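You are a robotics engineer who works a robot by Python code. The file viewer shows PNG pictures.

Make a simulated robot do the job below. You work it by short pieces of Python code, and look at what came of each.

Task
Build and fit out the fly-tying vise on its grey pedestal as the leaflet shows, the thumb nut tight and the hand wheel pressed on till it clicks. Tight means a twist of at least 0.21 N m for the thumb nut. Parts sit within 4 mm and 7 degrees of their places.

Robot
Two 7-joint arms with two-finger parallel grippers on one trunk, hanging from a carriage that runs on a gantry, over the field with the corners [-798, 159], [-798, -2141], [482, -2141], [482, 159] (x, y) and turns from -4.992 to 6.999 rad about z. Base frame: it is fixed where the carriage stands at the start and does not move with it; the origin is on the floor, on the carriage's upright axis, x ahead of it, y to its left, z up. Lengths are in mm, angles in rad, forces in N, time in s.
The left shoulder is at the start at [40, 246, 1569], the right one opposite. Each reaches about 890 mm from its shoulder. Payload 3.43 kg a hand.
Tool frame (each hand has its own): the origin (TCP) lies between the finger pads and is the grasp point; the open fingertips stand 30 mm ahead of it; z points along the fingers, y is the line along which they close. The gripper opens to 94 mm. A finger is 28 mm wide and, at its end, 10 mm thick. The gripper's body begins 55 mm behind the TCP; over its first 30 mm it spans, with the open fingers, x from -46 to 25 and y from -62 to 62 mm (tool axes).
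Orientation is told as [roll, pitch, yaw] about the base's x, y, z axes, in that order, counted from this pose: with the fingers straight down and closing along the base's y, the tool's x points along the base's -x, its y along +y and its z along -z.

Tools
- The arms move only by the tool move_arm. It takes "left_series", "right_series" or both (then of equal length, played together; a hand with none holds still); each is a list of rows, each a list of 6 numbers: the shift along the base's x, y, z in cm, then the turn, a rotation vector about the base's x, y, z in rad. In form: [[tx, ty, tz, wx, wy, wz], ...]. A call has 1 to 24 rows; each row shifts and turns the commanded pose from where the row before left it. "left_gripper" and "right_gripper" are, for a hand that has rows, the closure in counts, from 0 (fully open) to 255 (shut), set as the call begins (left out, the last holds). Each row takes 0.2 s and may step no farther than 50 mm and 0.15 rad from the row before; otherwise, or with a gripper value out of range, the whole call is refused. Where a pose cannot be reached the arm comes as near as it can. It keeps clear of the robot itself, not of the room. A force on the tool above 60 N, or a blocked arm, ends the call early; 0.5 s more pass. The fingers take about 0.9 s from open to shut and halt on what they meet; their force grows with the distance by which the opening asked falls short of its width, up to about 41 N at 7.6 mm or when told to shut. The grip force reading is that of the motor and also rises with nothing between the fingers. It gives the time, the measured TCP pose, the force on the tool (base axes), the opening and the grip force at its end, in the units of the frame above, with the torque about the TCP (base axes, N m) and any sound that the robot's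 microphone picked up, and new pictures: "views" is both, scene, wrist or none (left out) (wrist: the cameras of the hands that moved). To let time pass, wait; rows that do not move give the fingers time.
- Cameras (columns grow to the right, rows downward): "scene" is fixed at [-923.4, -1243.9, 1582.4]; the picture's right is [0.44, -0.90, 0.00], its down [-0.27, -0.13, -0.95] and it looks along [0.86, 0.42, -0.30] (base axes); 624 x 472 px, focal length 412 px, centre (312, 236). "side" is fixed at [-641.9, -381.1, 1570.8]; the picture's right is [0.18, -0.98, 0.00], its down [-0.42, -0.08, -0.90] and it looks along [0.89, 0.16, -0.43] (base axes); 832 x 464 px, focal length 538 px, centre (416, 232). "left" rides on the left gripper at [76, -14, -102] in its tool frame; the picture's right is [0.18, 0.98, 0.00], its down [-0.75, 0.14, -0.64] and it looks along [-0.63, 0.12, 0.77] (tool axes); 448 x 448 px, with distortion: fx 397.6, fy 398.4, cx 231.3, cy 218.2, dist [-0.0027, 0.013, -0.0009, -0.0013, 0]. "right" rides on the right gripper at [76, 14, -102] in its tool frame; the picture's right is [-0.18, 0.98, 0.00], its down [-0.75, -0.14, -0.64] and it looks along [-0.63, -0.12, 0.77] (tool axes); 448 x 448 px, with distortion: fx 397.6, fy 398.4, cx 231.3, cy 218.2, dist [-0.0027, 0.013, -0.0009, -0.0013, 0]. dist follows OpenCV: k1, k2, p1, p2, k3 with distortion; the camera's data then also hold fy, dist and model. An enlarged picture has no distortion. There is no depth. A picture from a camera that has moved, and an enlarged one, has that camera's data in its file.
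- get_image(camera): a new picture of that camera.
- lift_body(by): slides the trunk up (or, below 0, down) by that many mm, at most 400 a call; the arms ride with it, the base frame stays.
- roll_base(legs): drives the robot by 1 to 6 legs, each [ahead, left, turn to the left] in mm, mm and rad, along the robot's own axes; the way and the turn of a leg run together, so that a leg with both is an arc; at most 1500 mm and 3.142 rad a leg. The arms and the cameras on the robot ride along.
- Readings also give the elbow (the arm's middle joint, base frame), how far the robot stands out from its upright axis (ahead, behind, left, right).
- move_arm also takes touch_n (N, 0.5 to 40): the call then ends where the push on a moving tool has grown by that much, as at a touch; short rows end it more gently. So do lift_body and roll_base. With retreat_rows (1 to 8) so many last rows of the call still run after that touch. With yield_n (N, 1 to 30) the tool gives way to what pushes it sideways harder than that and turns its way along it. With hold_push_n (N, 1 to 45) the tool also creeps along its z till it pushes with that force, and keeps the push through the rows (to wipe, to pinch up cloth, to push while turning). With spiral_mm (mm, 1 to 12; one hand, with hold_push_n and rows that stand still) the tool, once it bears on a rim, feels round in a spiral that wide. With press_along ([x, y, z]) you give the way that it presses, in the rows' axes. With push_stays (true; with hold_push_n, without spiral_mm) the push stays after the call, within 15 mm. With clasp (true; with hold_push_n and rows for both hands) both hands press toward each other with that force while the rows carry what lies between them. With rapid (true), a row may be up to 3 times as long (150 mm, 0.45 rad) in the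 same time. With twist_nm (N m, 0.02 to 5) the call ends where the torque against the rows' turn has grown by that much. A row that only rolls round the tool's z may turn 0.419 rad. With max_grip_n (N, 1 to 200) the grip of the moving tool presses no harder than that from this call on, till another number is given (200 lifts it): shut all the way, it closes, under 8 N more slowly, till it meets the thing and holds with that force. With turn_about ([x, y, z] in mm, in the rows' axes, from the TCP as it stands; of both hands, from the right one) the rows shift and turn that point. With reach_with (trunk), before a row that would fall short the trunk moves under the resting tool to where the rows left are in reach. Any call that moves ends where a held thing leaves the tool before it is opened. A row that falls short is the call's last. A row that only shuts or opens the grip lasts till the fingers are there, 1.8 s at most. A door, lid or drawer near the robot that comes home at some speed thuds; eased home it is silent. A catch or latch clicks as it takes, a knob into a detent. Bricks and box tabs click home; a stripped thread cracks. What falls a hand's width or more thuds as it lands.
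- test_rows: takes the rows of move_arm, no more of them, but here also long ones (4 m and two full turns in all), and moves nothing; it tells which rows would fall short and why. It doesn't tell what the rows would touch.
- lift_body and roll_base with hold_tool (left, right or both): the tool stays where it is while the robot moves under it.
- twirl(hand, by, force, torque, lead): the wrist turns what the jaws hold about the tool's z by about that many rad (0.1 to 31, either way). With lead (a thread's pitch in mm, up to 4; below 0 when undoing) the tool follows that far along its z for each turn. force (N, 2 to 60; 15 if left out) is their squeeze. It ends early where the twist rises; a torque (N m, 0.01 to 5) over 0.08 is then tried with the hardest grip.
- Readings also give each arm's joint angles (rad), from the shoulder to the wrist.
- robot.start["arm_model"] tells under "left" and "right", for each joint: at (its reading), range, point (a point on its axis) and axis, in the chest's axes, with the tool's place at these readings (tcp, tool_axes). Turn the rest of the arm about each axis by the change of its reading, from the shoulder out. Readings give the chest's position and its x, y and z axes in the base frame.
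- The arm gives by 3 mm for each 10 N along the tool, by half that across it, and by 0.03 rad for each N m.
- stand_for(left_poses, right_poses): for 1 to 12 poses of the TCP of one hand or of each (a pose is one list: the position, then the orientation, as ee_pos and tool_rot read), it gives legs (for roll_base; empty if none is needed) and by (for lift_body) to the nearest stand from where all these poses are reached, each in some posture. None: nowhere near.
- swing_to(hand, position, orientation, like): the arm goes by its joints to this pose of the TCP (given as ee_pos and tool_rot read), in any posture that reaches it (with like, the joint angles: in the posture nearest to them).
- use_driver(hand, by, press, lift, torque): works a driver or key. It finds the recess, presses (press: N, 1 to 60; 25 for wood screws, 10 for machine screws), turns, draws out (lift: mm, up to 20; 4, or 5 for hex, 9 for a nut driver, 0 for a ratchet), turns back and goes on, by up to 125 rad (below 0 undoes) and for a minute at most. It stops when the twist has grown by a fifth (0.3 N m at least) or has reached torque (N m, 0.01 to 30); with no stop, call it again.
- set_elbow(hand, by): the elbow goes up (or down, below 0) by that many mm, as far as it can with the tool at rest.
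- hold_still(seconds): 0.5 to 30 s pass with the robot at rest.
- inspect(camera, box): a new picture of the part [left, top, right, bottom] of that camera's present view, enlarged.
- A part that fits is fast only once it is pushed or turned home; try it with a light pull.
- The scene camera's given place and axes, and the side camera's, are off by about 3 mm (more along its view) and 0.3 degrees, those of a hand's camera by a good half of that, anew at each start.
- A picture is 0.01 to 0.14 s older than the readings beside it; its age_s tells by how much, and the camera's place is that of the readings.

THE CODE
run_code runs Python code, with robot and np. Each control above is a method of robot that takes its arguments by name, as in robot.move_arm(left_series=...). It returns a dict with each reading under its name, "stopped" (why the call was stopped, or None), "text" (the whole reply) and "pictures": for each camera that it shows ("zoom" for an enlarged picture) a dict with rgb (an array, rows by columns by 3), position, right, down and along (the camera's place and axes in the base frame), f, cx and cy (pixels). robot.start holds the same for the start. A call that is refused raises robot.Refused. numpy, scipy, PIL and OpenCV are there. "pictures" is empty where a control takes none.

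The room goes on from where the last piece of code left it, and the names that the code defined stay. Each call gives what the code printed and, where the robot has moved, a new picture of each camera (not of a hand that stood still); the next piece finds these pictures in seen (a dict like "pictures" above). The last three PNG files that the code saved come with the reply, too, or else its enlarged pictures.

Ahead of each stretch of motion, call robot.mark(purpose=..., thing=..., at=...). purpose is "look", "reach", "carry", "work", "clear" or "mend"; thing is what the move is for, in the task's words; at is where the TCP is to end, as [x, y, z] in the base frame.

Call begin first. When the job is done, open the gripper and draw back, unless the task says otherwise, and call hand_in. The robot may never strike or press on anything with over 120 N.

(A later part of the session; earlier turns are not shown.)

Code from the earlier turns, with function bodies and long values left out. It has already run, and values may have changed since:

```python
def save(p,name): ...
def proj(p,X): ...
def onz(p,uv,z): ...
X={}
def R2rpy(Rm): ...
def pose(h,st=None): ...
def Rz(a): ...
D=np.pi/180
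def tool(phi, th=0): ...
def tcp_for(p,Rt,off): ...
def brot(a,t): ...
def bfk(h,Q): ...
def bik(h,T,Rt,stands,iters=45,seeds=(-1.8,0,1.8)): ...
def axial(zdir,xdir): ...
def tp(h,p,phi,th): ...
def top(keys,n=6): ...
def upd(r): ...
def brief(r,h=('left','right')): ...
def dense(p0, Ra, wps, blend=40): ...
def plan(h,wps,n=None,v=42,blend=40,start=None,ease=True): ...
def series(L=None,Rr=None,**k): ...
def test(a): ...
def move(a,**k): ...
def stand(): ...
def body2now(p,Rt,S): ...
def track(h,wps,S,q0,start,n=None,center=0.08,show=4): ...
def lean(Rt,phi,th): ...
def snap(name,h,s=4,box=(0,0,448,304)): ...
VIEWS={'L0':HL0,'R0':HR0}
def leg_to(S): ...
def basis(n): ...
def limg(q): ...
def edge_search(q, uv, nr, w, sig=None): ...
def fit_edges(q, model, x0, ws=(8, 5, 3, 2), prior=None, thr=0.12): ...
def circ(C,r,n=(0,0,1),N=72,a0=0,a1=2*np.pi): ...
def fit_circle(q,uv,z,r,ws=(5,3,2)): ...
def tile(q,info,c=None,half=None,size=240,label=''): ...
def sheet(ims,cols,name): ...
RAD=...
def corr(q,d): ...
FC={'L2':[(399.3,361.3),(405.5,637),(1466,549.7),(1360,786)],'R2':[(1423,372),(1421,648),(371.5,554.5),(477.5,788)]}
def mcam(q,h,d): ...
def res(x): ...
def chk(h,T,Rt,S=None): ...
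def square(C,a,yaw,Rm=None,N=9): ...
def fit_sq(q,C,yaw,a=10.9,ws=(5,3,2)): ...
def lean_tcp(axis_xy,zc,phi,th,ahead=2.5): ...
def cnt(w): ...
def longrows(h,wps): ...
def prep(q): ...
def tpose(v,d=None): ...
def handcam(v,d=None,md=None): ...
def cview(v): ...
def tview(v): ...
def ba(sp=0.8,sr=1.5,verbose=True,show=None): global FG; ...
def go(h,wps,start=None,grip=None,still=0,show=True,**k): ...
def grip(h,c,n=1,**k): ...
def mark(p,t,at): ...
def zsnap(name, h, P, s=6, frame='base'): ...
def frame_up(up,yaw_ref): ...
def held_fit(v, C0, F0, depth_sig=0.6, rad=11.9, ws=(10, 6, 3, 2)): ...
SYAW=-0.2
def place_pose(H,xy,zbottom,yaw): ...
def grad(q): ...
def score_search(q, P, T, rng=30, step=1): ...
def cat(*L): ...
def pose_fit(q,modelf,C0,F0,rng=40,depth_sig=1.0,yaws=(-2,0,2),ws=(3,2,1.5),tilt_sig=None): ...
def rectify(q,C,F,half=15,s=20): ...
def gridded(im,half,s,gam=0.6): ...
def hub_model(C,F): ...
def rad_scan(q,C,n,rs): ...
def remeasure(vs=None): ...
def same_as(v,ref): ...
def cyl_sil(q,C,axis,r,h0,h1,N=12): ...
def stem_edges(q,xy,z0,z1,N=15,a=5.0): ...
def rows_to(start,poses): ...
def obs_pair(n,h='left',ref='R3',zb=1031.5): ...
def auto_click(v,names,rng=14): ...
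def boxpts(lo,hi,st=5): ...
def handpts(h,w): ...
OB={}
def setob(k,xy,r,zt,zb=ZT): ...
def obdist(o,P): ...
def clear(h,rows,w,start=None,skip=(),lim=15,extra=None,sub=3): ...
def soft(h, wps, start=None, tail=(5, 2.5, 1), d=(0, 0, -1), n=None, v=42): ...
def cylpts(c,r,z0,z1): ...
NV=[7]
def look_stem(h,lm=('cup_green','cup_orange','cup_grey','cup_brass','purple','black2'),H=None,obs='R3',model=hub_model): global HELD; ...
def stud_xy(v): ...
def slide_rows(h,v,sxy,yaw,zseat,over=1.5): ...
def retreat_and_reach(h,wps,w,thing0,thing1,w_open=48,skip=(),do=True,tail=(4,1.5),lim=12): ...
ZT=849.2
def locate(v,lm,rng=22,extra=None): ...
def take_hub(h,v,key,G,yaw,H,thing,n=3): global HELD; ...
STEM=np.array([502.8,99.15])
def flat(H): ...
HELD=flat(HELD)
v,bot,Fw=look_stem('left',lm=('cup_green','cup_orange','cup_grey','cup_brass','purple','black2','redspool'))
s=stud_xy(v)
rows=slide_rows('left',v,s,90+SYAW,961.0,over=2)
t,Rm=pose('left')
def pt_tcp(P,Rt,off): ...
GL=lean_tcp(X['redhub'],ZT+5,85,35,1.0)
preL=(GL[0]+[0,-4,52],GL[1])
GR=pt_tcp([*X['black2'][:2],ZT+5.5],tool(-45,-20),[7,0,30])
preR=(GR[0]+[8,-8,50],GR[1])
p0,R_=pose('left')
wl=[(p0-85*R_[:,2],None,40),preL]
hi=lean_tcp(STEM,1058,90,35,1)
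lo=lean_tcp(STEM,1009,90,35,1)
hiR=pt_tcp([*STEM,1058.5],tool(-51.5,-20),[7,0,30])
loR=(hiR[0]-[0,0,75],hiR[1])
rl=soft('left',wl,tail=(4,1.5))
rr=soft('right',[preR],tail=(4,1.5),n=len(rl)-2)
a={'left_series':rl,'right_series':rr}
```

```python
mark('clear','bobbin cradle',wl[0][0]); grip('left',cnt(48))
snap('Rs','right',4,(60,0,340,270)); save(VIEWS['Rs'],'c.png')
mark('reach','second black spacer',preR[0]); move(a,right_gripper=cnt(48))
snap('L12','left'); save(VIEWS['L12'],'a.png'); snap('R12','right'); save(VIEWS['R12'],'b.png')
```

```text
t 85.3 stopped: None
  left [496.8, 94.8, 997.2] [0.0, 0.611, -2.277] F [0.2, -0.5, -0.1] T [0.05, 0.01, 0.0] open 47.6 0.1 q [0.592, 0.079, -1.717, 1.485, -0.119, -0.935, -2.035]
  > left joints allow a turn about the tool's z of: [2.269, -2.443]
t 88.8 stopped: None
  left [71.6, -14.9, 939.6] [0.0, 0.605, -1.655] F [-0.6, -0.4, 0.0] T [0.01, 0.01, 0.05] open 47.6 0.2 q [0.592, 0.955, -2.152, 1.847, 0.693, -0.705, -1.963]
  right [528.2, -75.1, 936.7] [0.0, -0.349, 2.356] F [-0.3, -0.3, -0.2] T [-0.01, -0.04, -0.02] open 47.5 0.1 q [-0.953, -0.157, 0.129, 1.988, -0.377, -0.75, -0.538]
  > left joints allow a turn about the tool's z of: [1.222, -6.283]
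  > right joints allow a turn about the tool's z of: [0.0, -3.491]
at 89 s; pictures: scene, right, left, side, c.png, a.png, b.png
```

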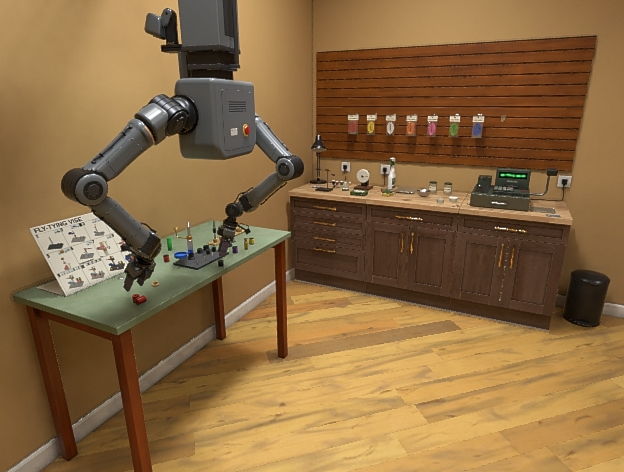

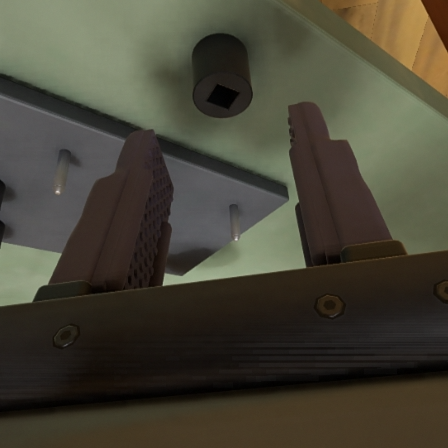

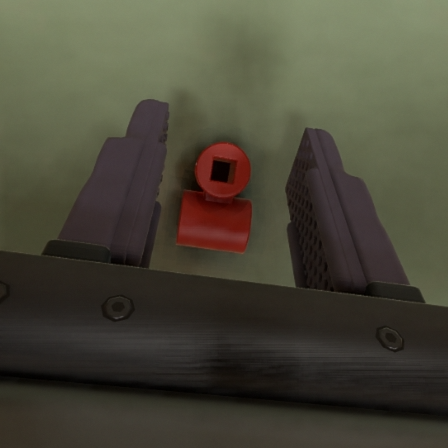

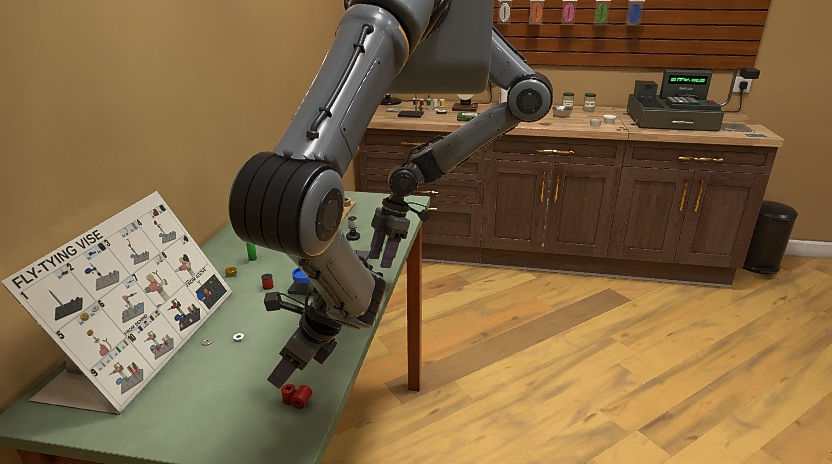

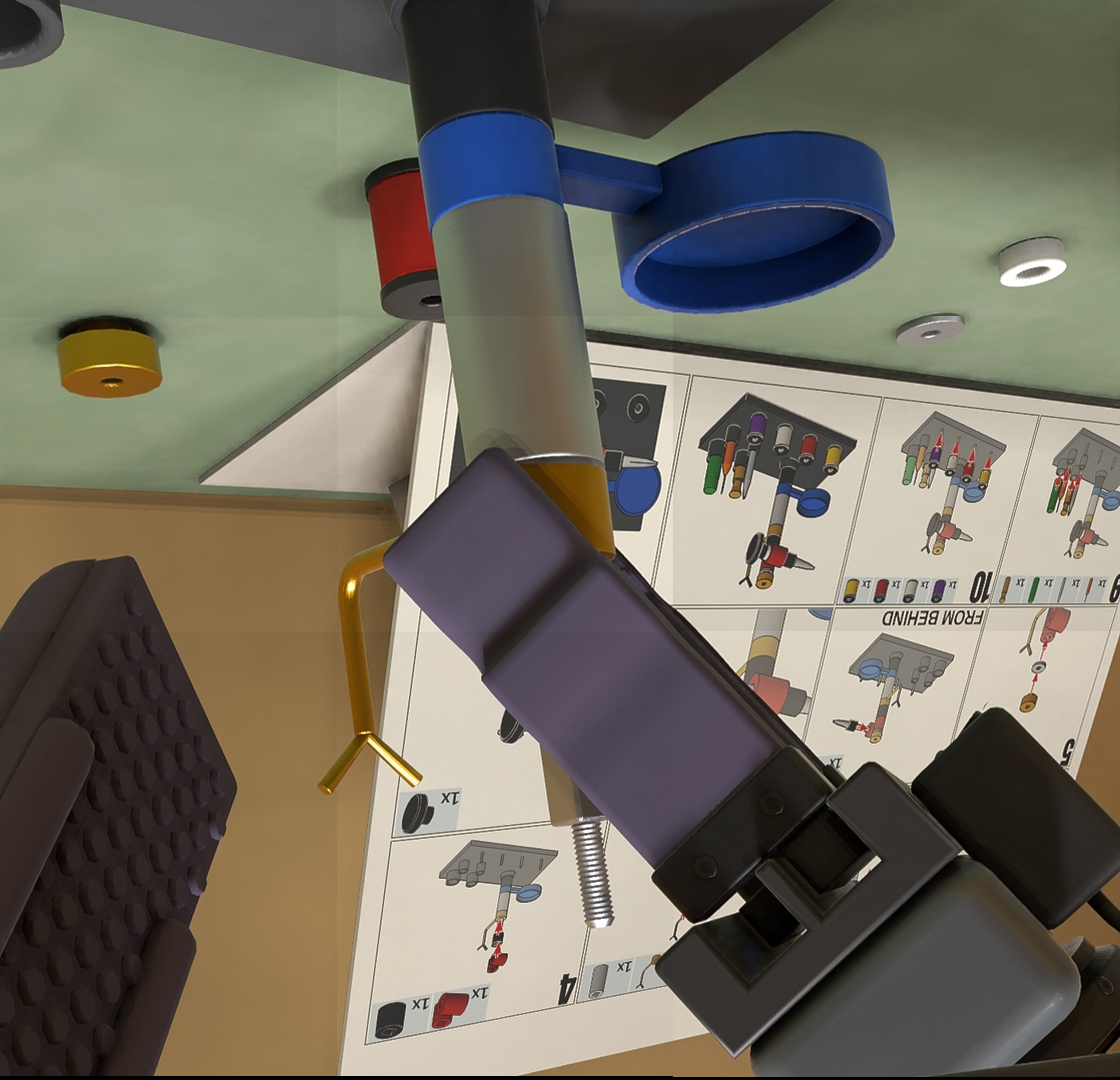

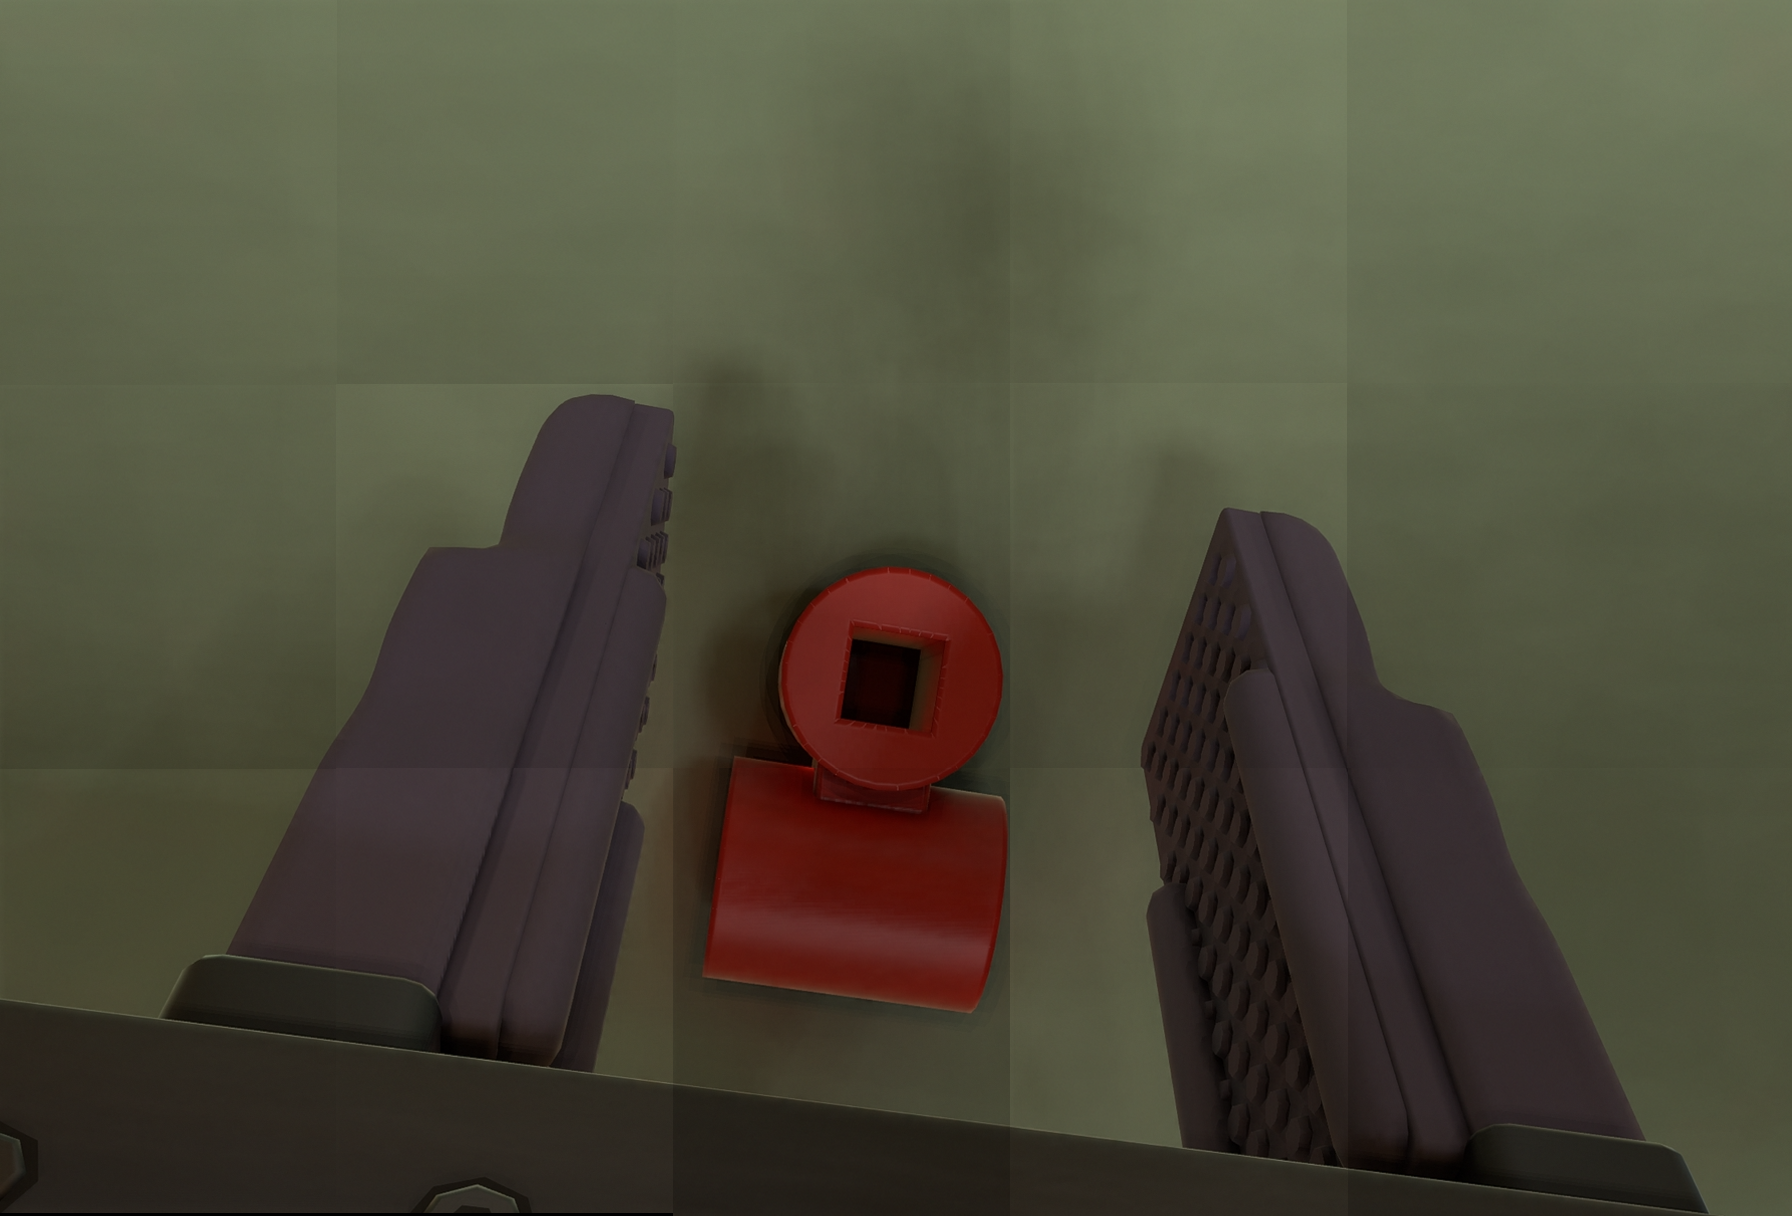

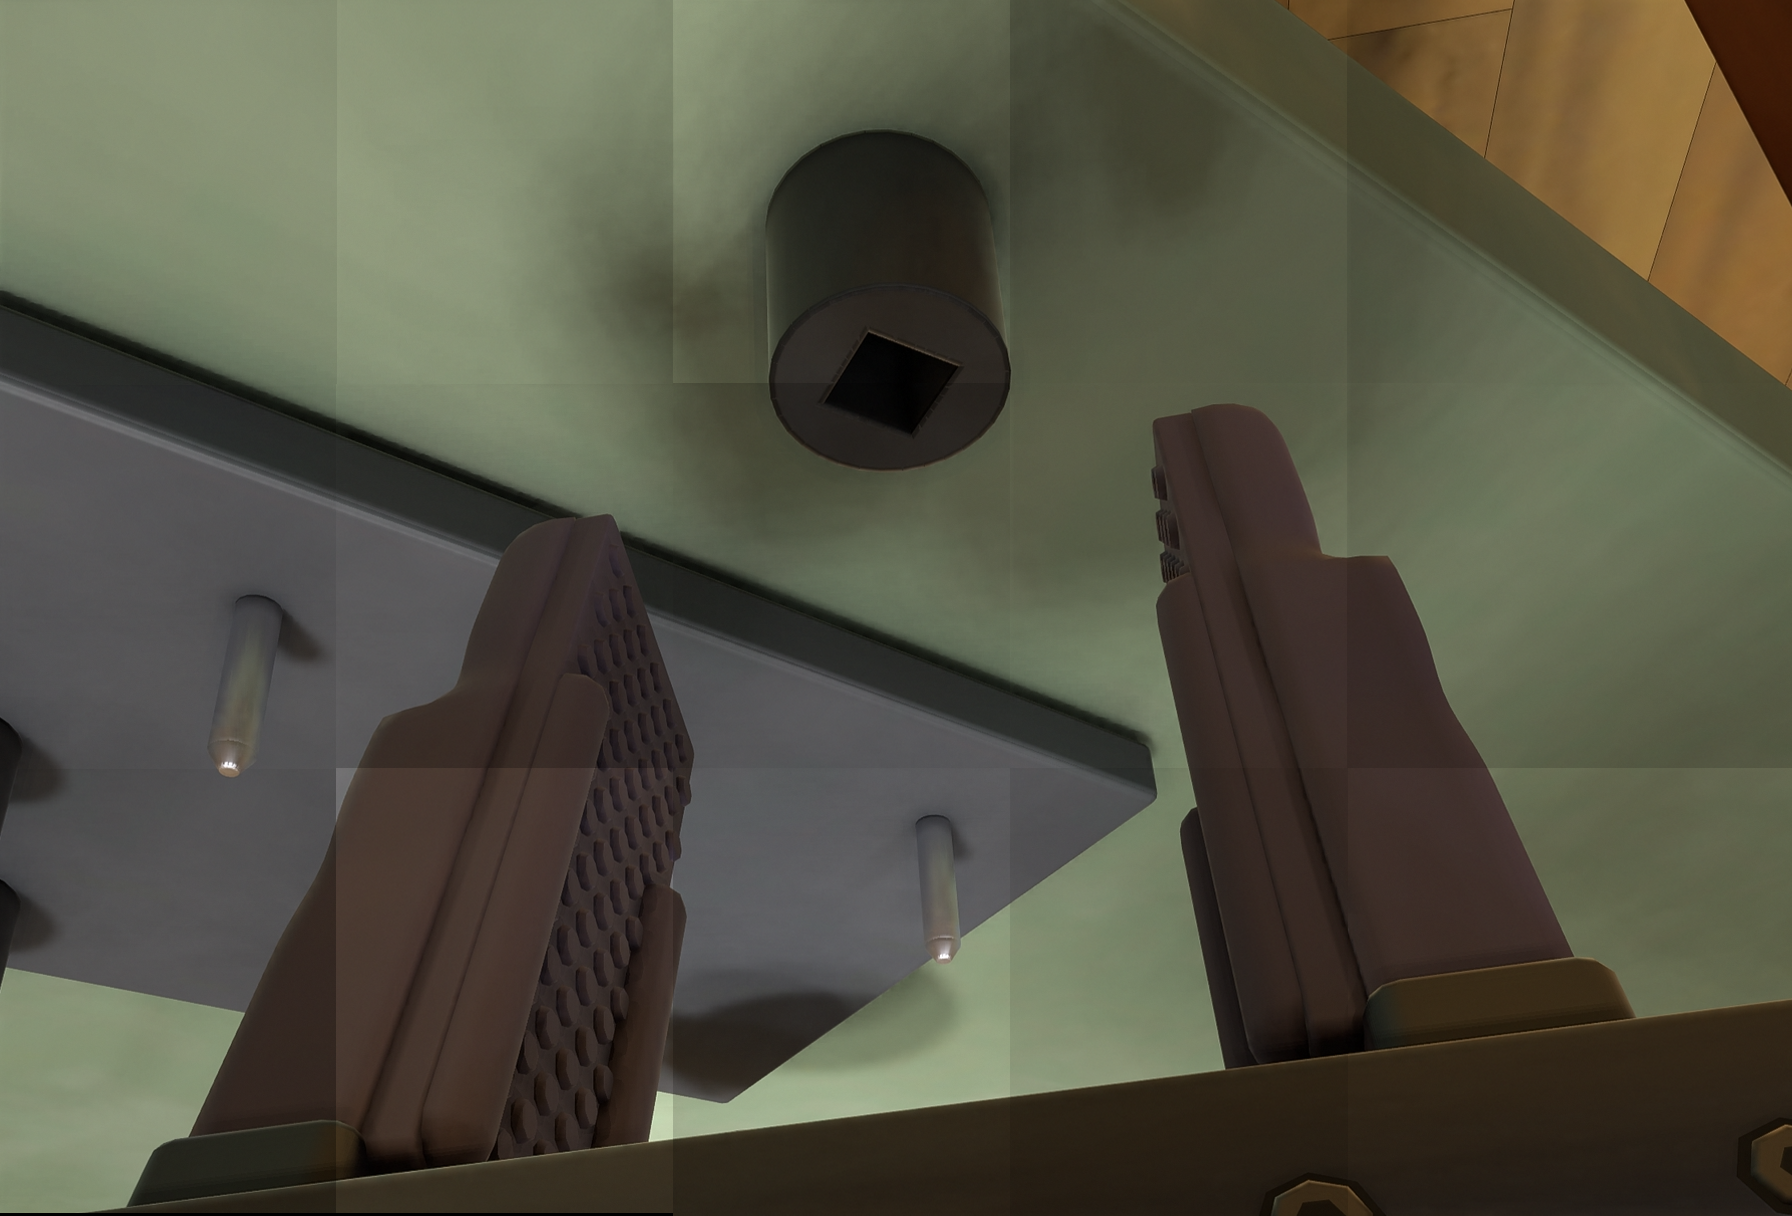

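```python
FC['R12']=[(1154,419),None,(611.5,513.5),(694.5,757)]
locate('R12',['black2'],extra=dict(pin3=(229,770),pin1=(944,959),c_nr=(1156,797),c_nl=(726,1103))); print(X['black2'],X['pin1'],X['pin3'])
GR=pt_tcp([*X['black2'][:2],ZT+5.5],tool(-45,-20),[7,0,30])
st=take_hub('right','R12','black2',GR,6.5,25.0,'second black spacer')
HELD=flat(HELD); hi=place_pose(HELD,STEM,1053,SYAW); print(hi[0],R2rpy(hi[1]))
wps=[(st[0]+[0,0,110],None,70),(hi[0]+[5,-40,22],hi[1],30),hi]
extra=cylpts((0,0),13,-25,0)@HELD['F'].T+HELD['C']
rows=soft('right',wps,start=st,tail=(3,1.2),v=36); r1=test({'right_series':rows}); clear('right',rows,26,start=st,extra=extra)
test(longrows('right',wps+[(hi[0]-[0,0,76],None)]))
```

```text
mounts [-1.02  0.01  1.11  1.   -2.73 -0.95] [-0.27  1.85  0.02  0.39 -1.11 -1.3 ] [13.84  0.88 29.91]
R12 [ 0.33  0.56  0.13  0.19 -0.37  0.08] rms 0.41 {}
landmarks ['black2', 'pin3', 'pin1', 'c_nr', 'c_nl'] tool [528.75 -75.73 936.  ]
[519.01 -65.17 874.54] [452.73  18.82 889.11] [562.59  19.11 889.39]
{'right_series': 5} every row is in reach
close: {('finger', 'table'): (2.3, 5)}
t 90.1 stopped: None
  right [521.8, -66.6, 885.2] [0.002, -0.351, 2.355] F [0.0, 0.0, 0.1] T [0.0, -0.02, -0.04] open 47.5 0.0 q [-0.843, -0.14, 0.11, 1.796, -0.314, -0.675, -0.581]
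  > right joints allow a turn about the tool's z of: [0.0, -4.189]
t 91.1 stopped: None
  right [521.8, -66.5, 885.2] [0.002, -0.351, 2.355] F [0.0, 0.8, -0.4] T [0.03, 0.01, -0.02] open 24.6 40.9 q [-0.843, -0.14, 0.11, 1.796, -0.314, -0.675, -0.581]
  > right joints allow a turn about the tool's z of: [0.0, -4.189]
[ 0.35 -0.1  11.91] [ 0.02  1.41 -1.39] [-0.    0.    0.37] 0.6847826086956522
[ 505.03   96.12 1089.31] [ 0.   -0.35  2.23]
{'right_series': 13} every row is in reach
close: {('finger', 'table'): (6.9, 1), ('held', 'table'): (3.6, 1), ('held', 'stem'): (6.9, 13), ('finger', 'stem'): (10.4, 13)}
{'right_series': 4} every row is in reach
at 91 s; pictures: scene, right, side, b.png
```

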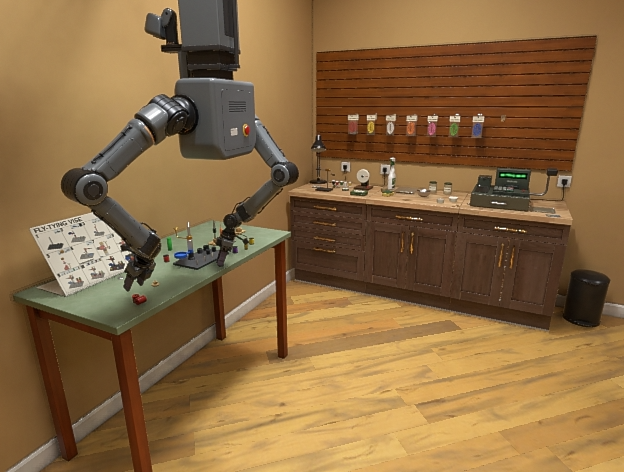

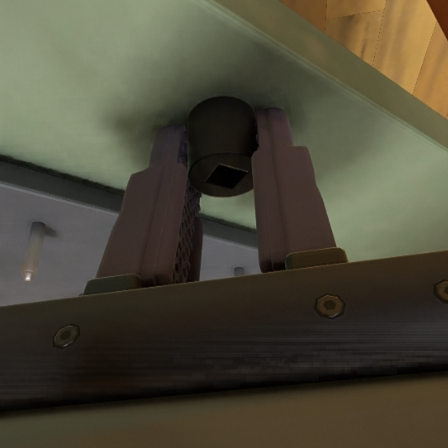

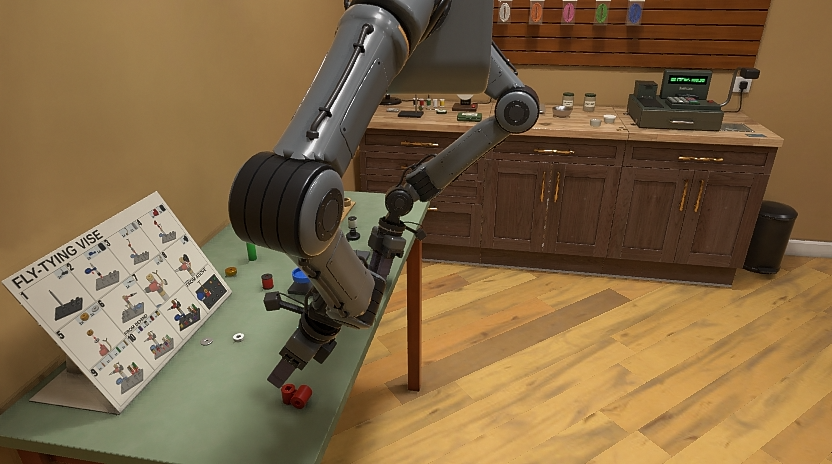

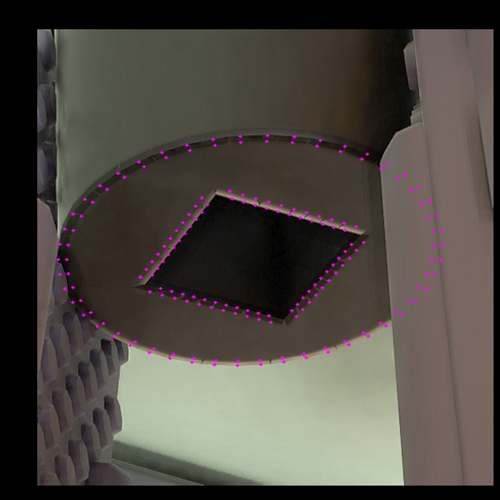

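```python
mark('carry','second black spacer',hi[0]); move({'right_series':rows})
snap('R13','right'); save(VIEWS['R13'],'a.png'); snap('R13z','right',6,(160,40,300,215)); save(VIEWS['R13z'],'b.png')
```

```text
t 95.7 stopped: None
  right [505.4, 94.4, 1089.2] [-0.002, -0.349, 2.231] F [1.0, -0.1, -0.3] T [0.0, -0.01, -0.03] open 24.6 41.1 q [-0.063, 0.84, -0.536, 2.262, -1.129, -0.984, 1.531]
  > right joints allow a turn about the tool's z of: [1.745, -4.712]
at 96 s; pictures: scene, right, side, a.png, b.png
```

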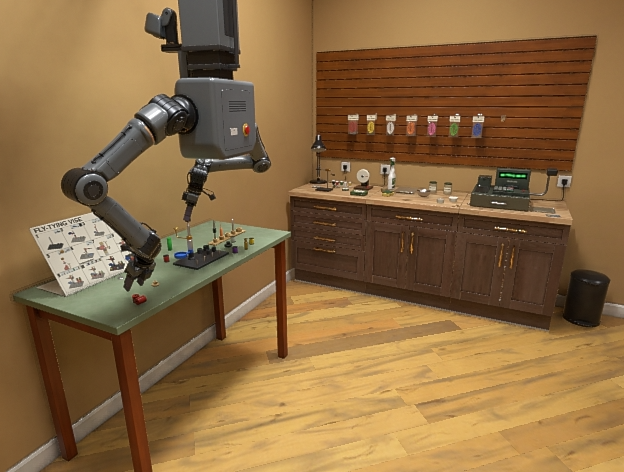

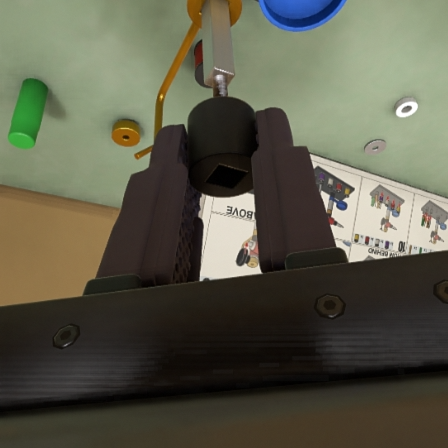

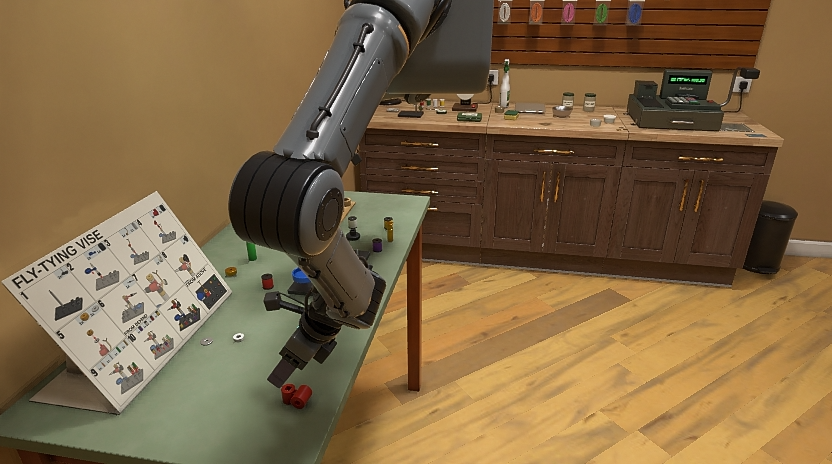

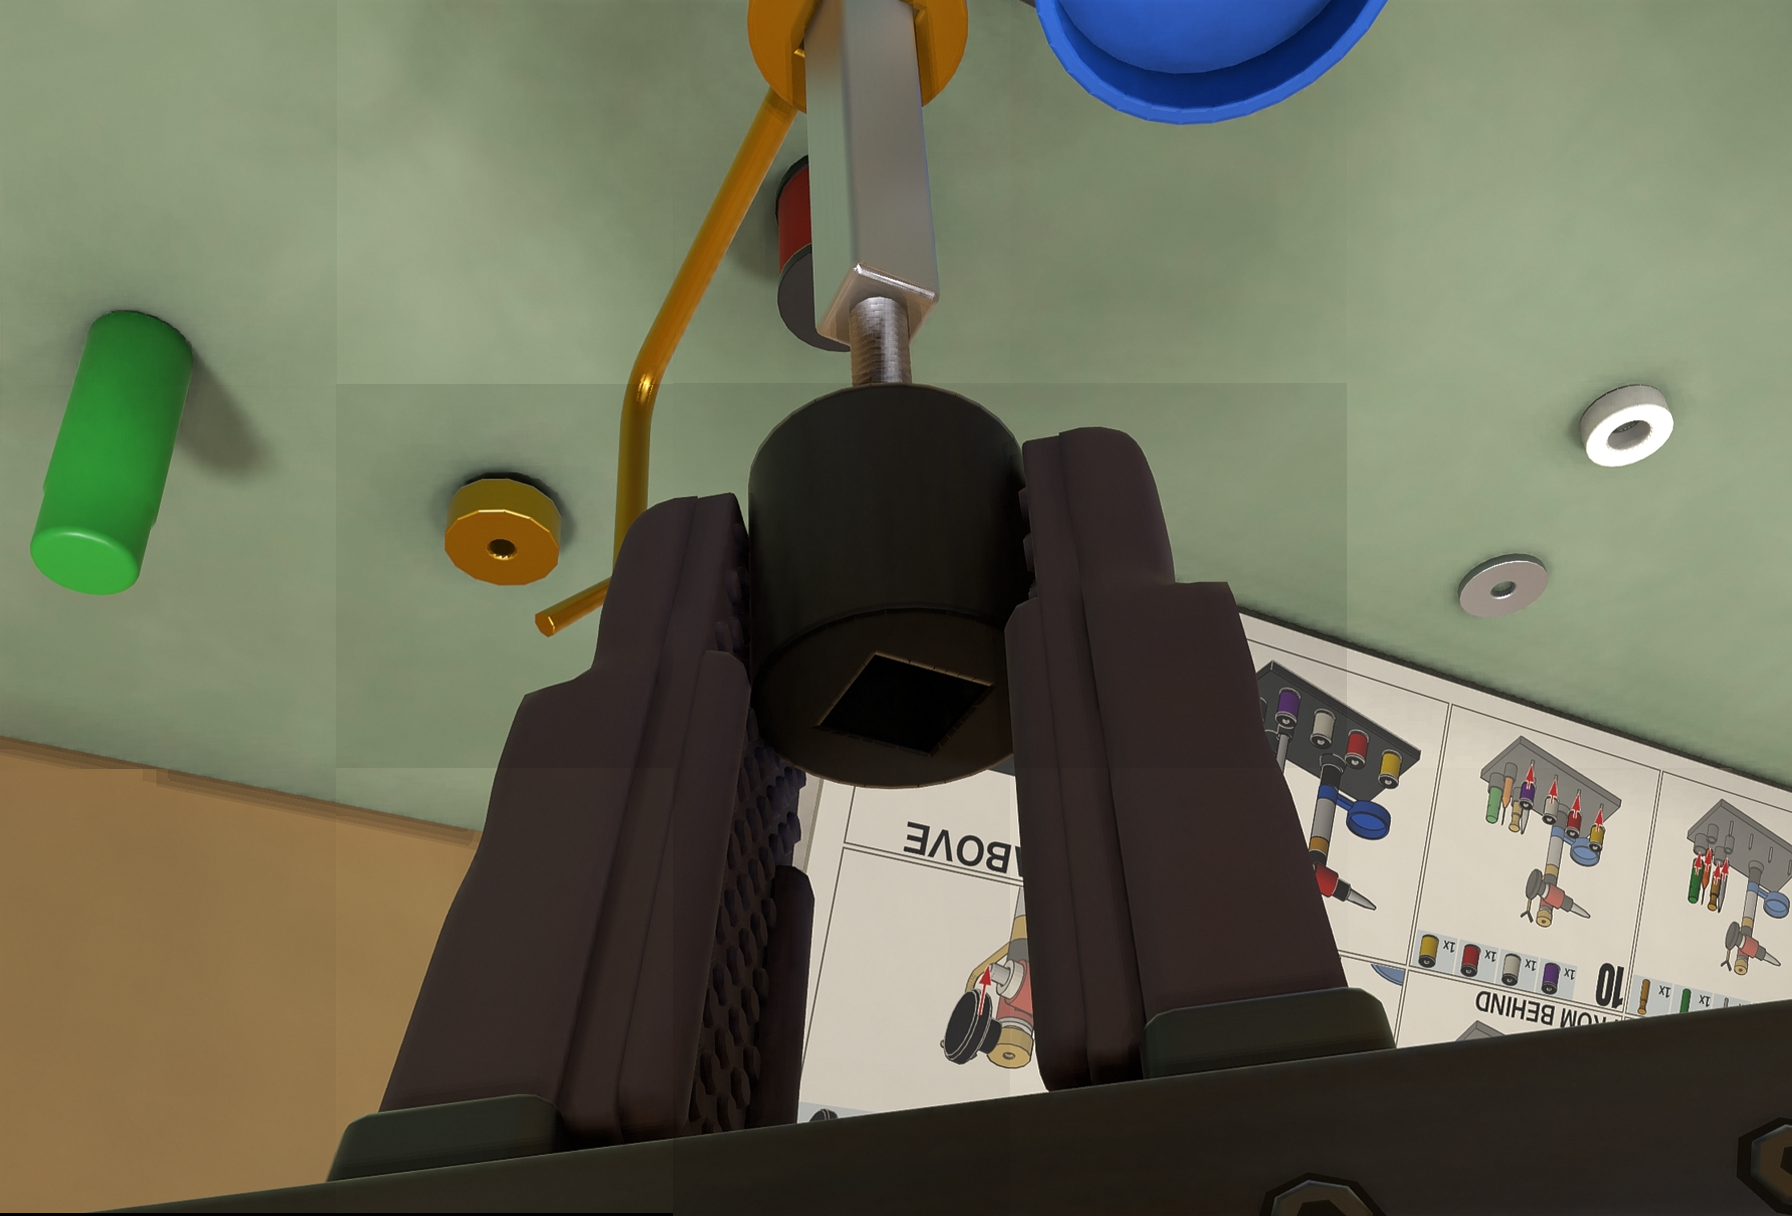

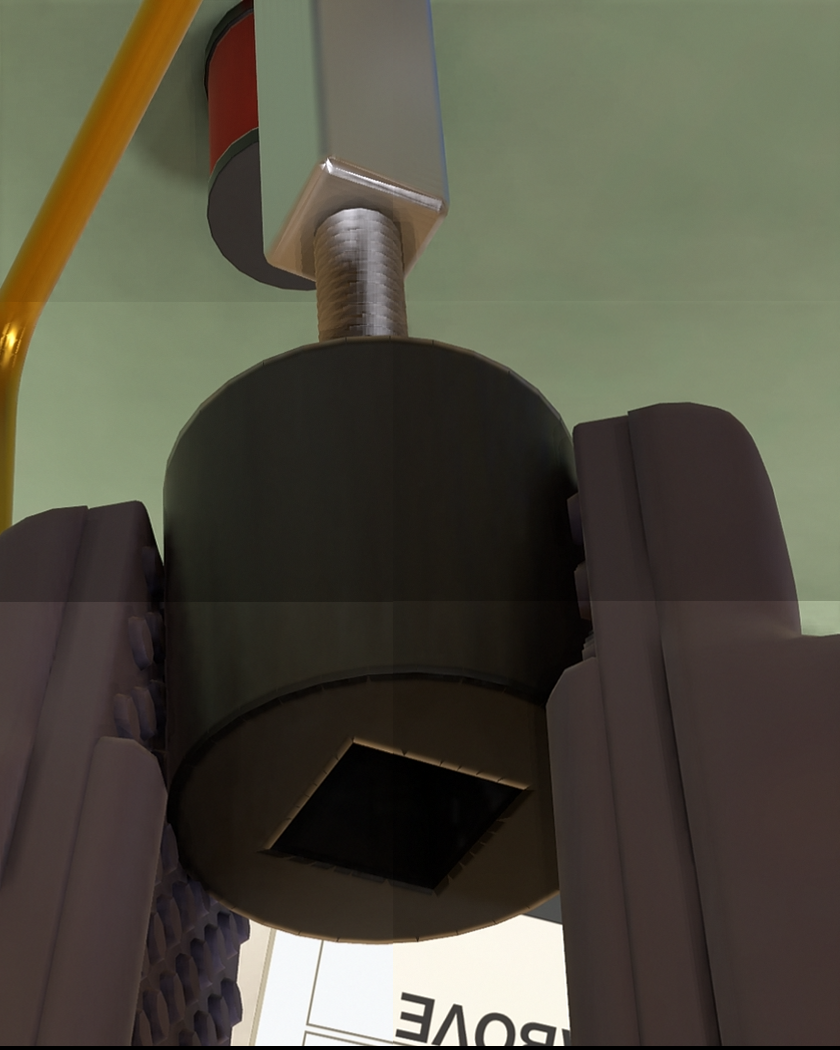

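```python
RAD['green']=9.9
locate('R13',['nut','ring','washer'],extra=dict(green=(86,562)))
RAD.pop('green')
def arc(q,C,r,up,near=True,span=80,N=24):
    up=np.array(up,float); d=q['position']-C; d-=up*(d@up); d/=np.linalg.norm(d); d=d if near else -d; e=np.cross(up,d)
    t=np.linspace(-span,span,N)[:,None]*D; return C+r*(np.cos(t)*d+np.sin(t)*e),-np.sin(t)*d+np.cos(t)*e
qz=tview('R13z')
def obl_model(C,F,q=None,H=25.):
    up=F[:,2]
    return cat(arc(qz,C-H*up,12.97,up,True,80,40),arc(qz,C,12.97,up,False,55,30),square(C,10.8,0,F,N=9),cyl_sil(qz,C,up,12.97,-H+1,-12,8))
C,F,info=pose_fit(qz,obl_model,HELD['C'],HELD['F'],rng=12,depth_sig=2,yaws=(0,),ws=(5,3,2,2)); print(C,info['d'],info['rot'],info['inl'])
qw=same_as('R13z','R13')
def sh_model(x):
    c=np.array([x[0],x[1],x[2]]); P,T=square(c,10,SYAW*D,N=7); d=qw['position']-c
    return cat(stem_edges(qw,c[:2],1005,1026,10,4.72),(P[[i for i in range(28) if (P[i]-c)[:2]@d[:2]<0 and np.linalg.norm(np.cross(P[i]-c,d/np.linalg.norm(d))[2])>2.9]],T[[i for i in range(28) if (P[i]-c)[:2]@d[:2]<0 and np.linalg.norm(np.cross(P[i]-c,d/np.linalg.norm(d))[2])>2.9]]))
t,Rm=tpose('R13'); top_=t+Rm@C; Fw=Rm@F; bot=top_-25*Fw[:,2]; print('bottom',bot,Fw[:2,2]/D,np.arctan2(Fw[1,0],Fw[0,0])/D)
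m=np.vstack([proj(qw,square(np.r_[STEM,1028.0],10,SYAW*D,N=9)[0]),proj(qw,arc(qw,np.r_[STEM,1028.3],3,[0,0,1])[0]),proj(qw,stem_edges(qw,STEM,1005,1026,10,4.72)[0])])
sheet([tile(qz,info,size=800),tile(qw,dict(mod=m),size=800)],2,'a.png')
```

```text
mounts [-1.05  0.    1.13  0.92 -2.69 -1.  ] [-0.27  1.86  0.08  0.37 -1.38 -1.11] [13.84  0.86 29.9 ]
R13 [-0.35  0.75 -0.12  0.28  0.78 -1.01] rms 0.13 {}
landmarks ['nut', 'ring', 'washer', 'green'] tool [ 504.99   94.78 1089.18]
[ 0.43 -0.07 11.76] [ 0.05 -0.11  0.12] [-0.   -0.    0.23] 0.860655737704918
bottom [ 502.87   97.72 1052.99] [-0.09 -0.02] -0.10844488301986382
at 96 s; pictures: a.png
```

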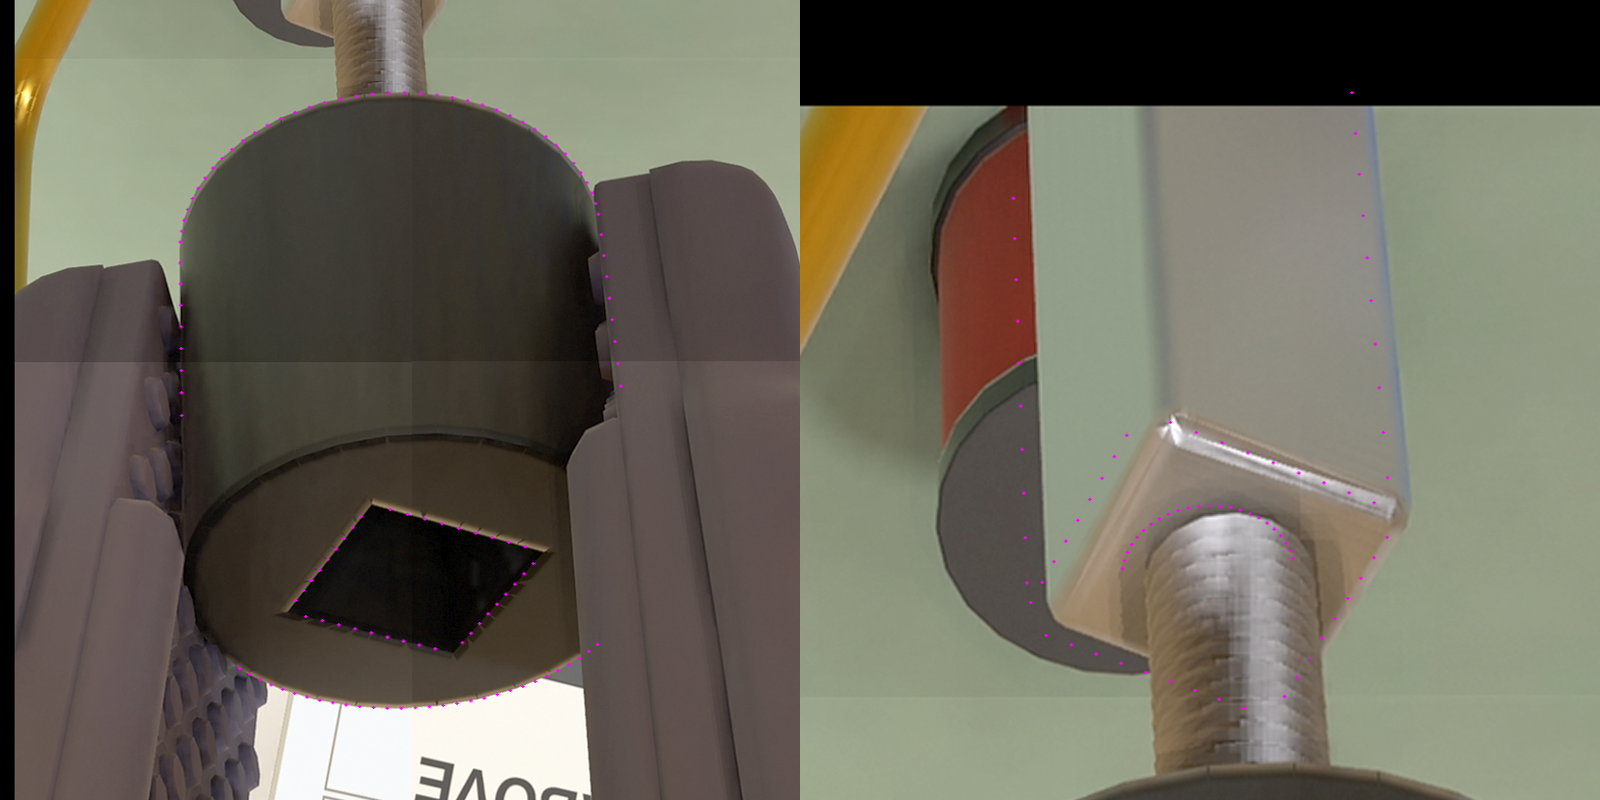

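```python
u=proj(qw,np.r_[STEM,1028.0])+[10.7,2.5]; s=onz(qw,u,1028.0)[:2]; print(s)
HELD=dict(HELD,C=C,F=F)
rows=slide_rows('right','R13',s,SYAW,978.0,over=2); print(rows[0],len(rows)); r1=test({'right_series':rows}); clear('right',rows,26,start=tpose('R13'),skip=('stack',))
mark('carry','second black spacer',place_pose(HELD,s,978,SYAW)[0]); r=move({'right_series':rows},touch_n=6)
t,Rm=pose('right'); print('top of spacer',t+Rm@HELD['C'])
```

```text
[502.04  99.03]
[-0.0774414068048543, 0.1321463113812186, -0.2001990388572949, -0.00043462936681603844, 0.0015089986839979205, -0.0015982686431402428] 12
{'right_series': 12} every row is in reach
close: {('finger', 'stem'): (5.6, 12)}
t 99.8 stopped: None
  right [505.8, 95.5, 1015.5] [0.0, -0.353, 2.231] F [-0.5, 0.7, 1.0] T [-0.05, 0.01, -0.01] open 24.6 40.6 q [-0.15, 0.829, -0.656, 2.07, -0.609, -0.935, 1.058]
  > right joints allow a turn about the tool's z of: [3.142, -4.538]
top of spacer [ 503.61   98.44 1004.32]
at 100 s; pictures: scene, right, side
```

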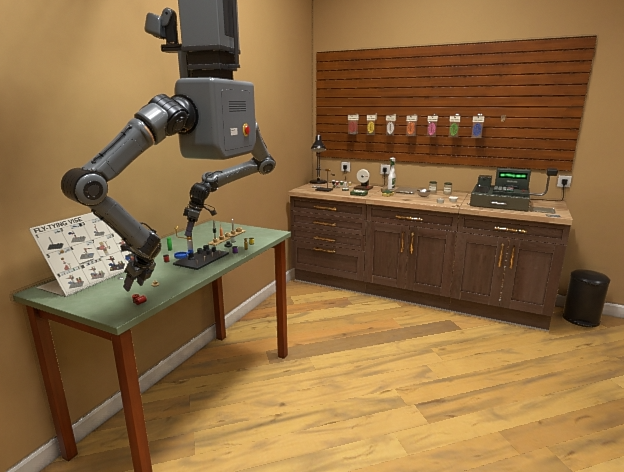

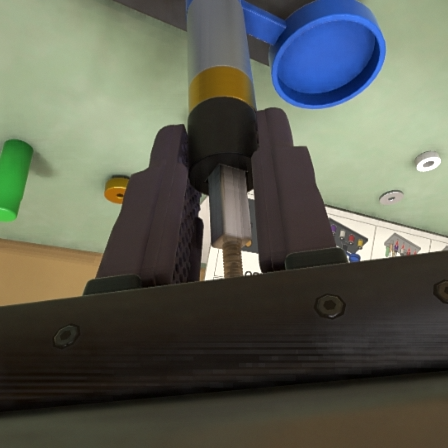

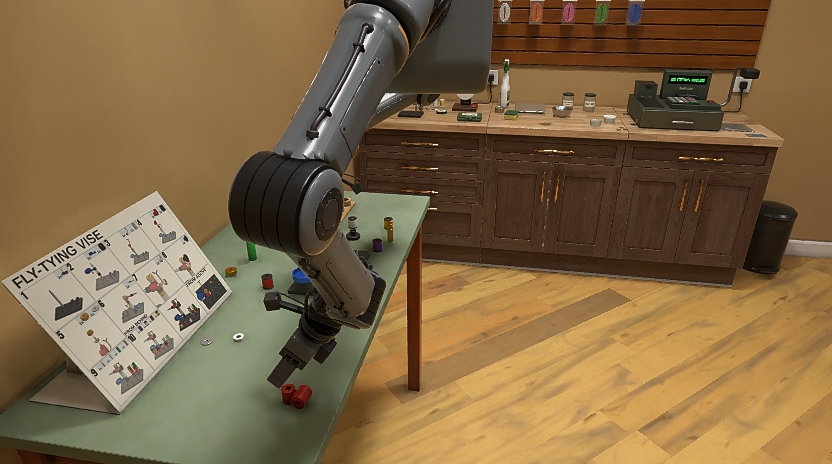

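```python
setob('stack',STEM,13,1004)
locate('L12',['redhub']); print(X['redhub'])
q=cview('L12'); c,f,info=pose_fit(q,hub_model,X['redhub'],Rz(-4.9*D),rng=4,depth_sig=0.01); print(info['rot'])
def barrel_model(x):
    cc=c+f@[x[0],-x[1],-14]; ax=f[:,0]
    d=cc-q['position']; 
    return cat(cyl_sil(q,cc,ax,x[2],-16,-9,6),cyl_sil(q,cc,ax,x[2],9,16,6),arc(q,cc+ax*x[3]/2,x[2],ax,True,70),arc(q,cc-ax*x[3]/2,x[2],ax,True,70))
xb,ib=fit_edges(q,barrel_model,[0,27,14,34],(12,8,4,2)); print('barrel',xb,ib['inl']); sheet([tile(q,ib,size=500)],1,'c.png')
GL=lean_tcp(X['redhub'],ZT+7,85,35,2.0)
p0,R_=pose('right'); waitR=(np.array([665,150,1075.]),tool(-45,-8))
rr=plan('right',[(p0-85*R_[:,2],None,40),waitR],v=36)
rl=soft('left',[GL],start=tpose('L12'),n=len(rr)-2,tail=(4,1.5))
a={'left_series':rl,'right_series':rr}; r3=test(a); clear('right',rr,48); clear('left',rl,48,start=tpose('L12'),skip=('redbarrel',))
```

```text
mounts [-1.05  0.    1.14  0.92 -2.69 -1.03] [-0.27  1.86  0.08  0.35 -1.37 -1.14] [13.84  0.87 29.9 ]
L12 [-0.    0.17  0.    0.04  0.    0.  ] rms 0.01 {}
landmarks ['redhub'] tool [ 72.52 -14.55 939.05]
[ 74.48  -4.85 877.68]
[-0.    0.    0.11]
barrel [-0.08 25.99 14.02 33.97] 1.0
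{'left_series': 8, 'right_series': 8} every row is in reach
close: {('finger', 'stack'): (10.9, 1), ('finger', 'stem'): (10.5, 3)}
close: {('finger', 'redhub'): (10.7, 4), ('finger', 'table'): (6.2, 8)}
at 100 s; pictures: scene, side, c.png
```

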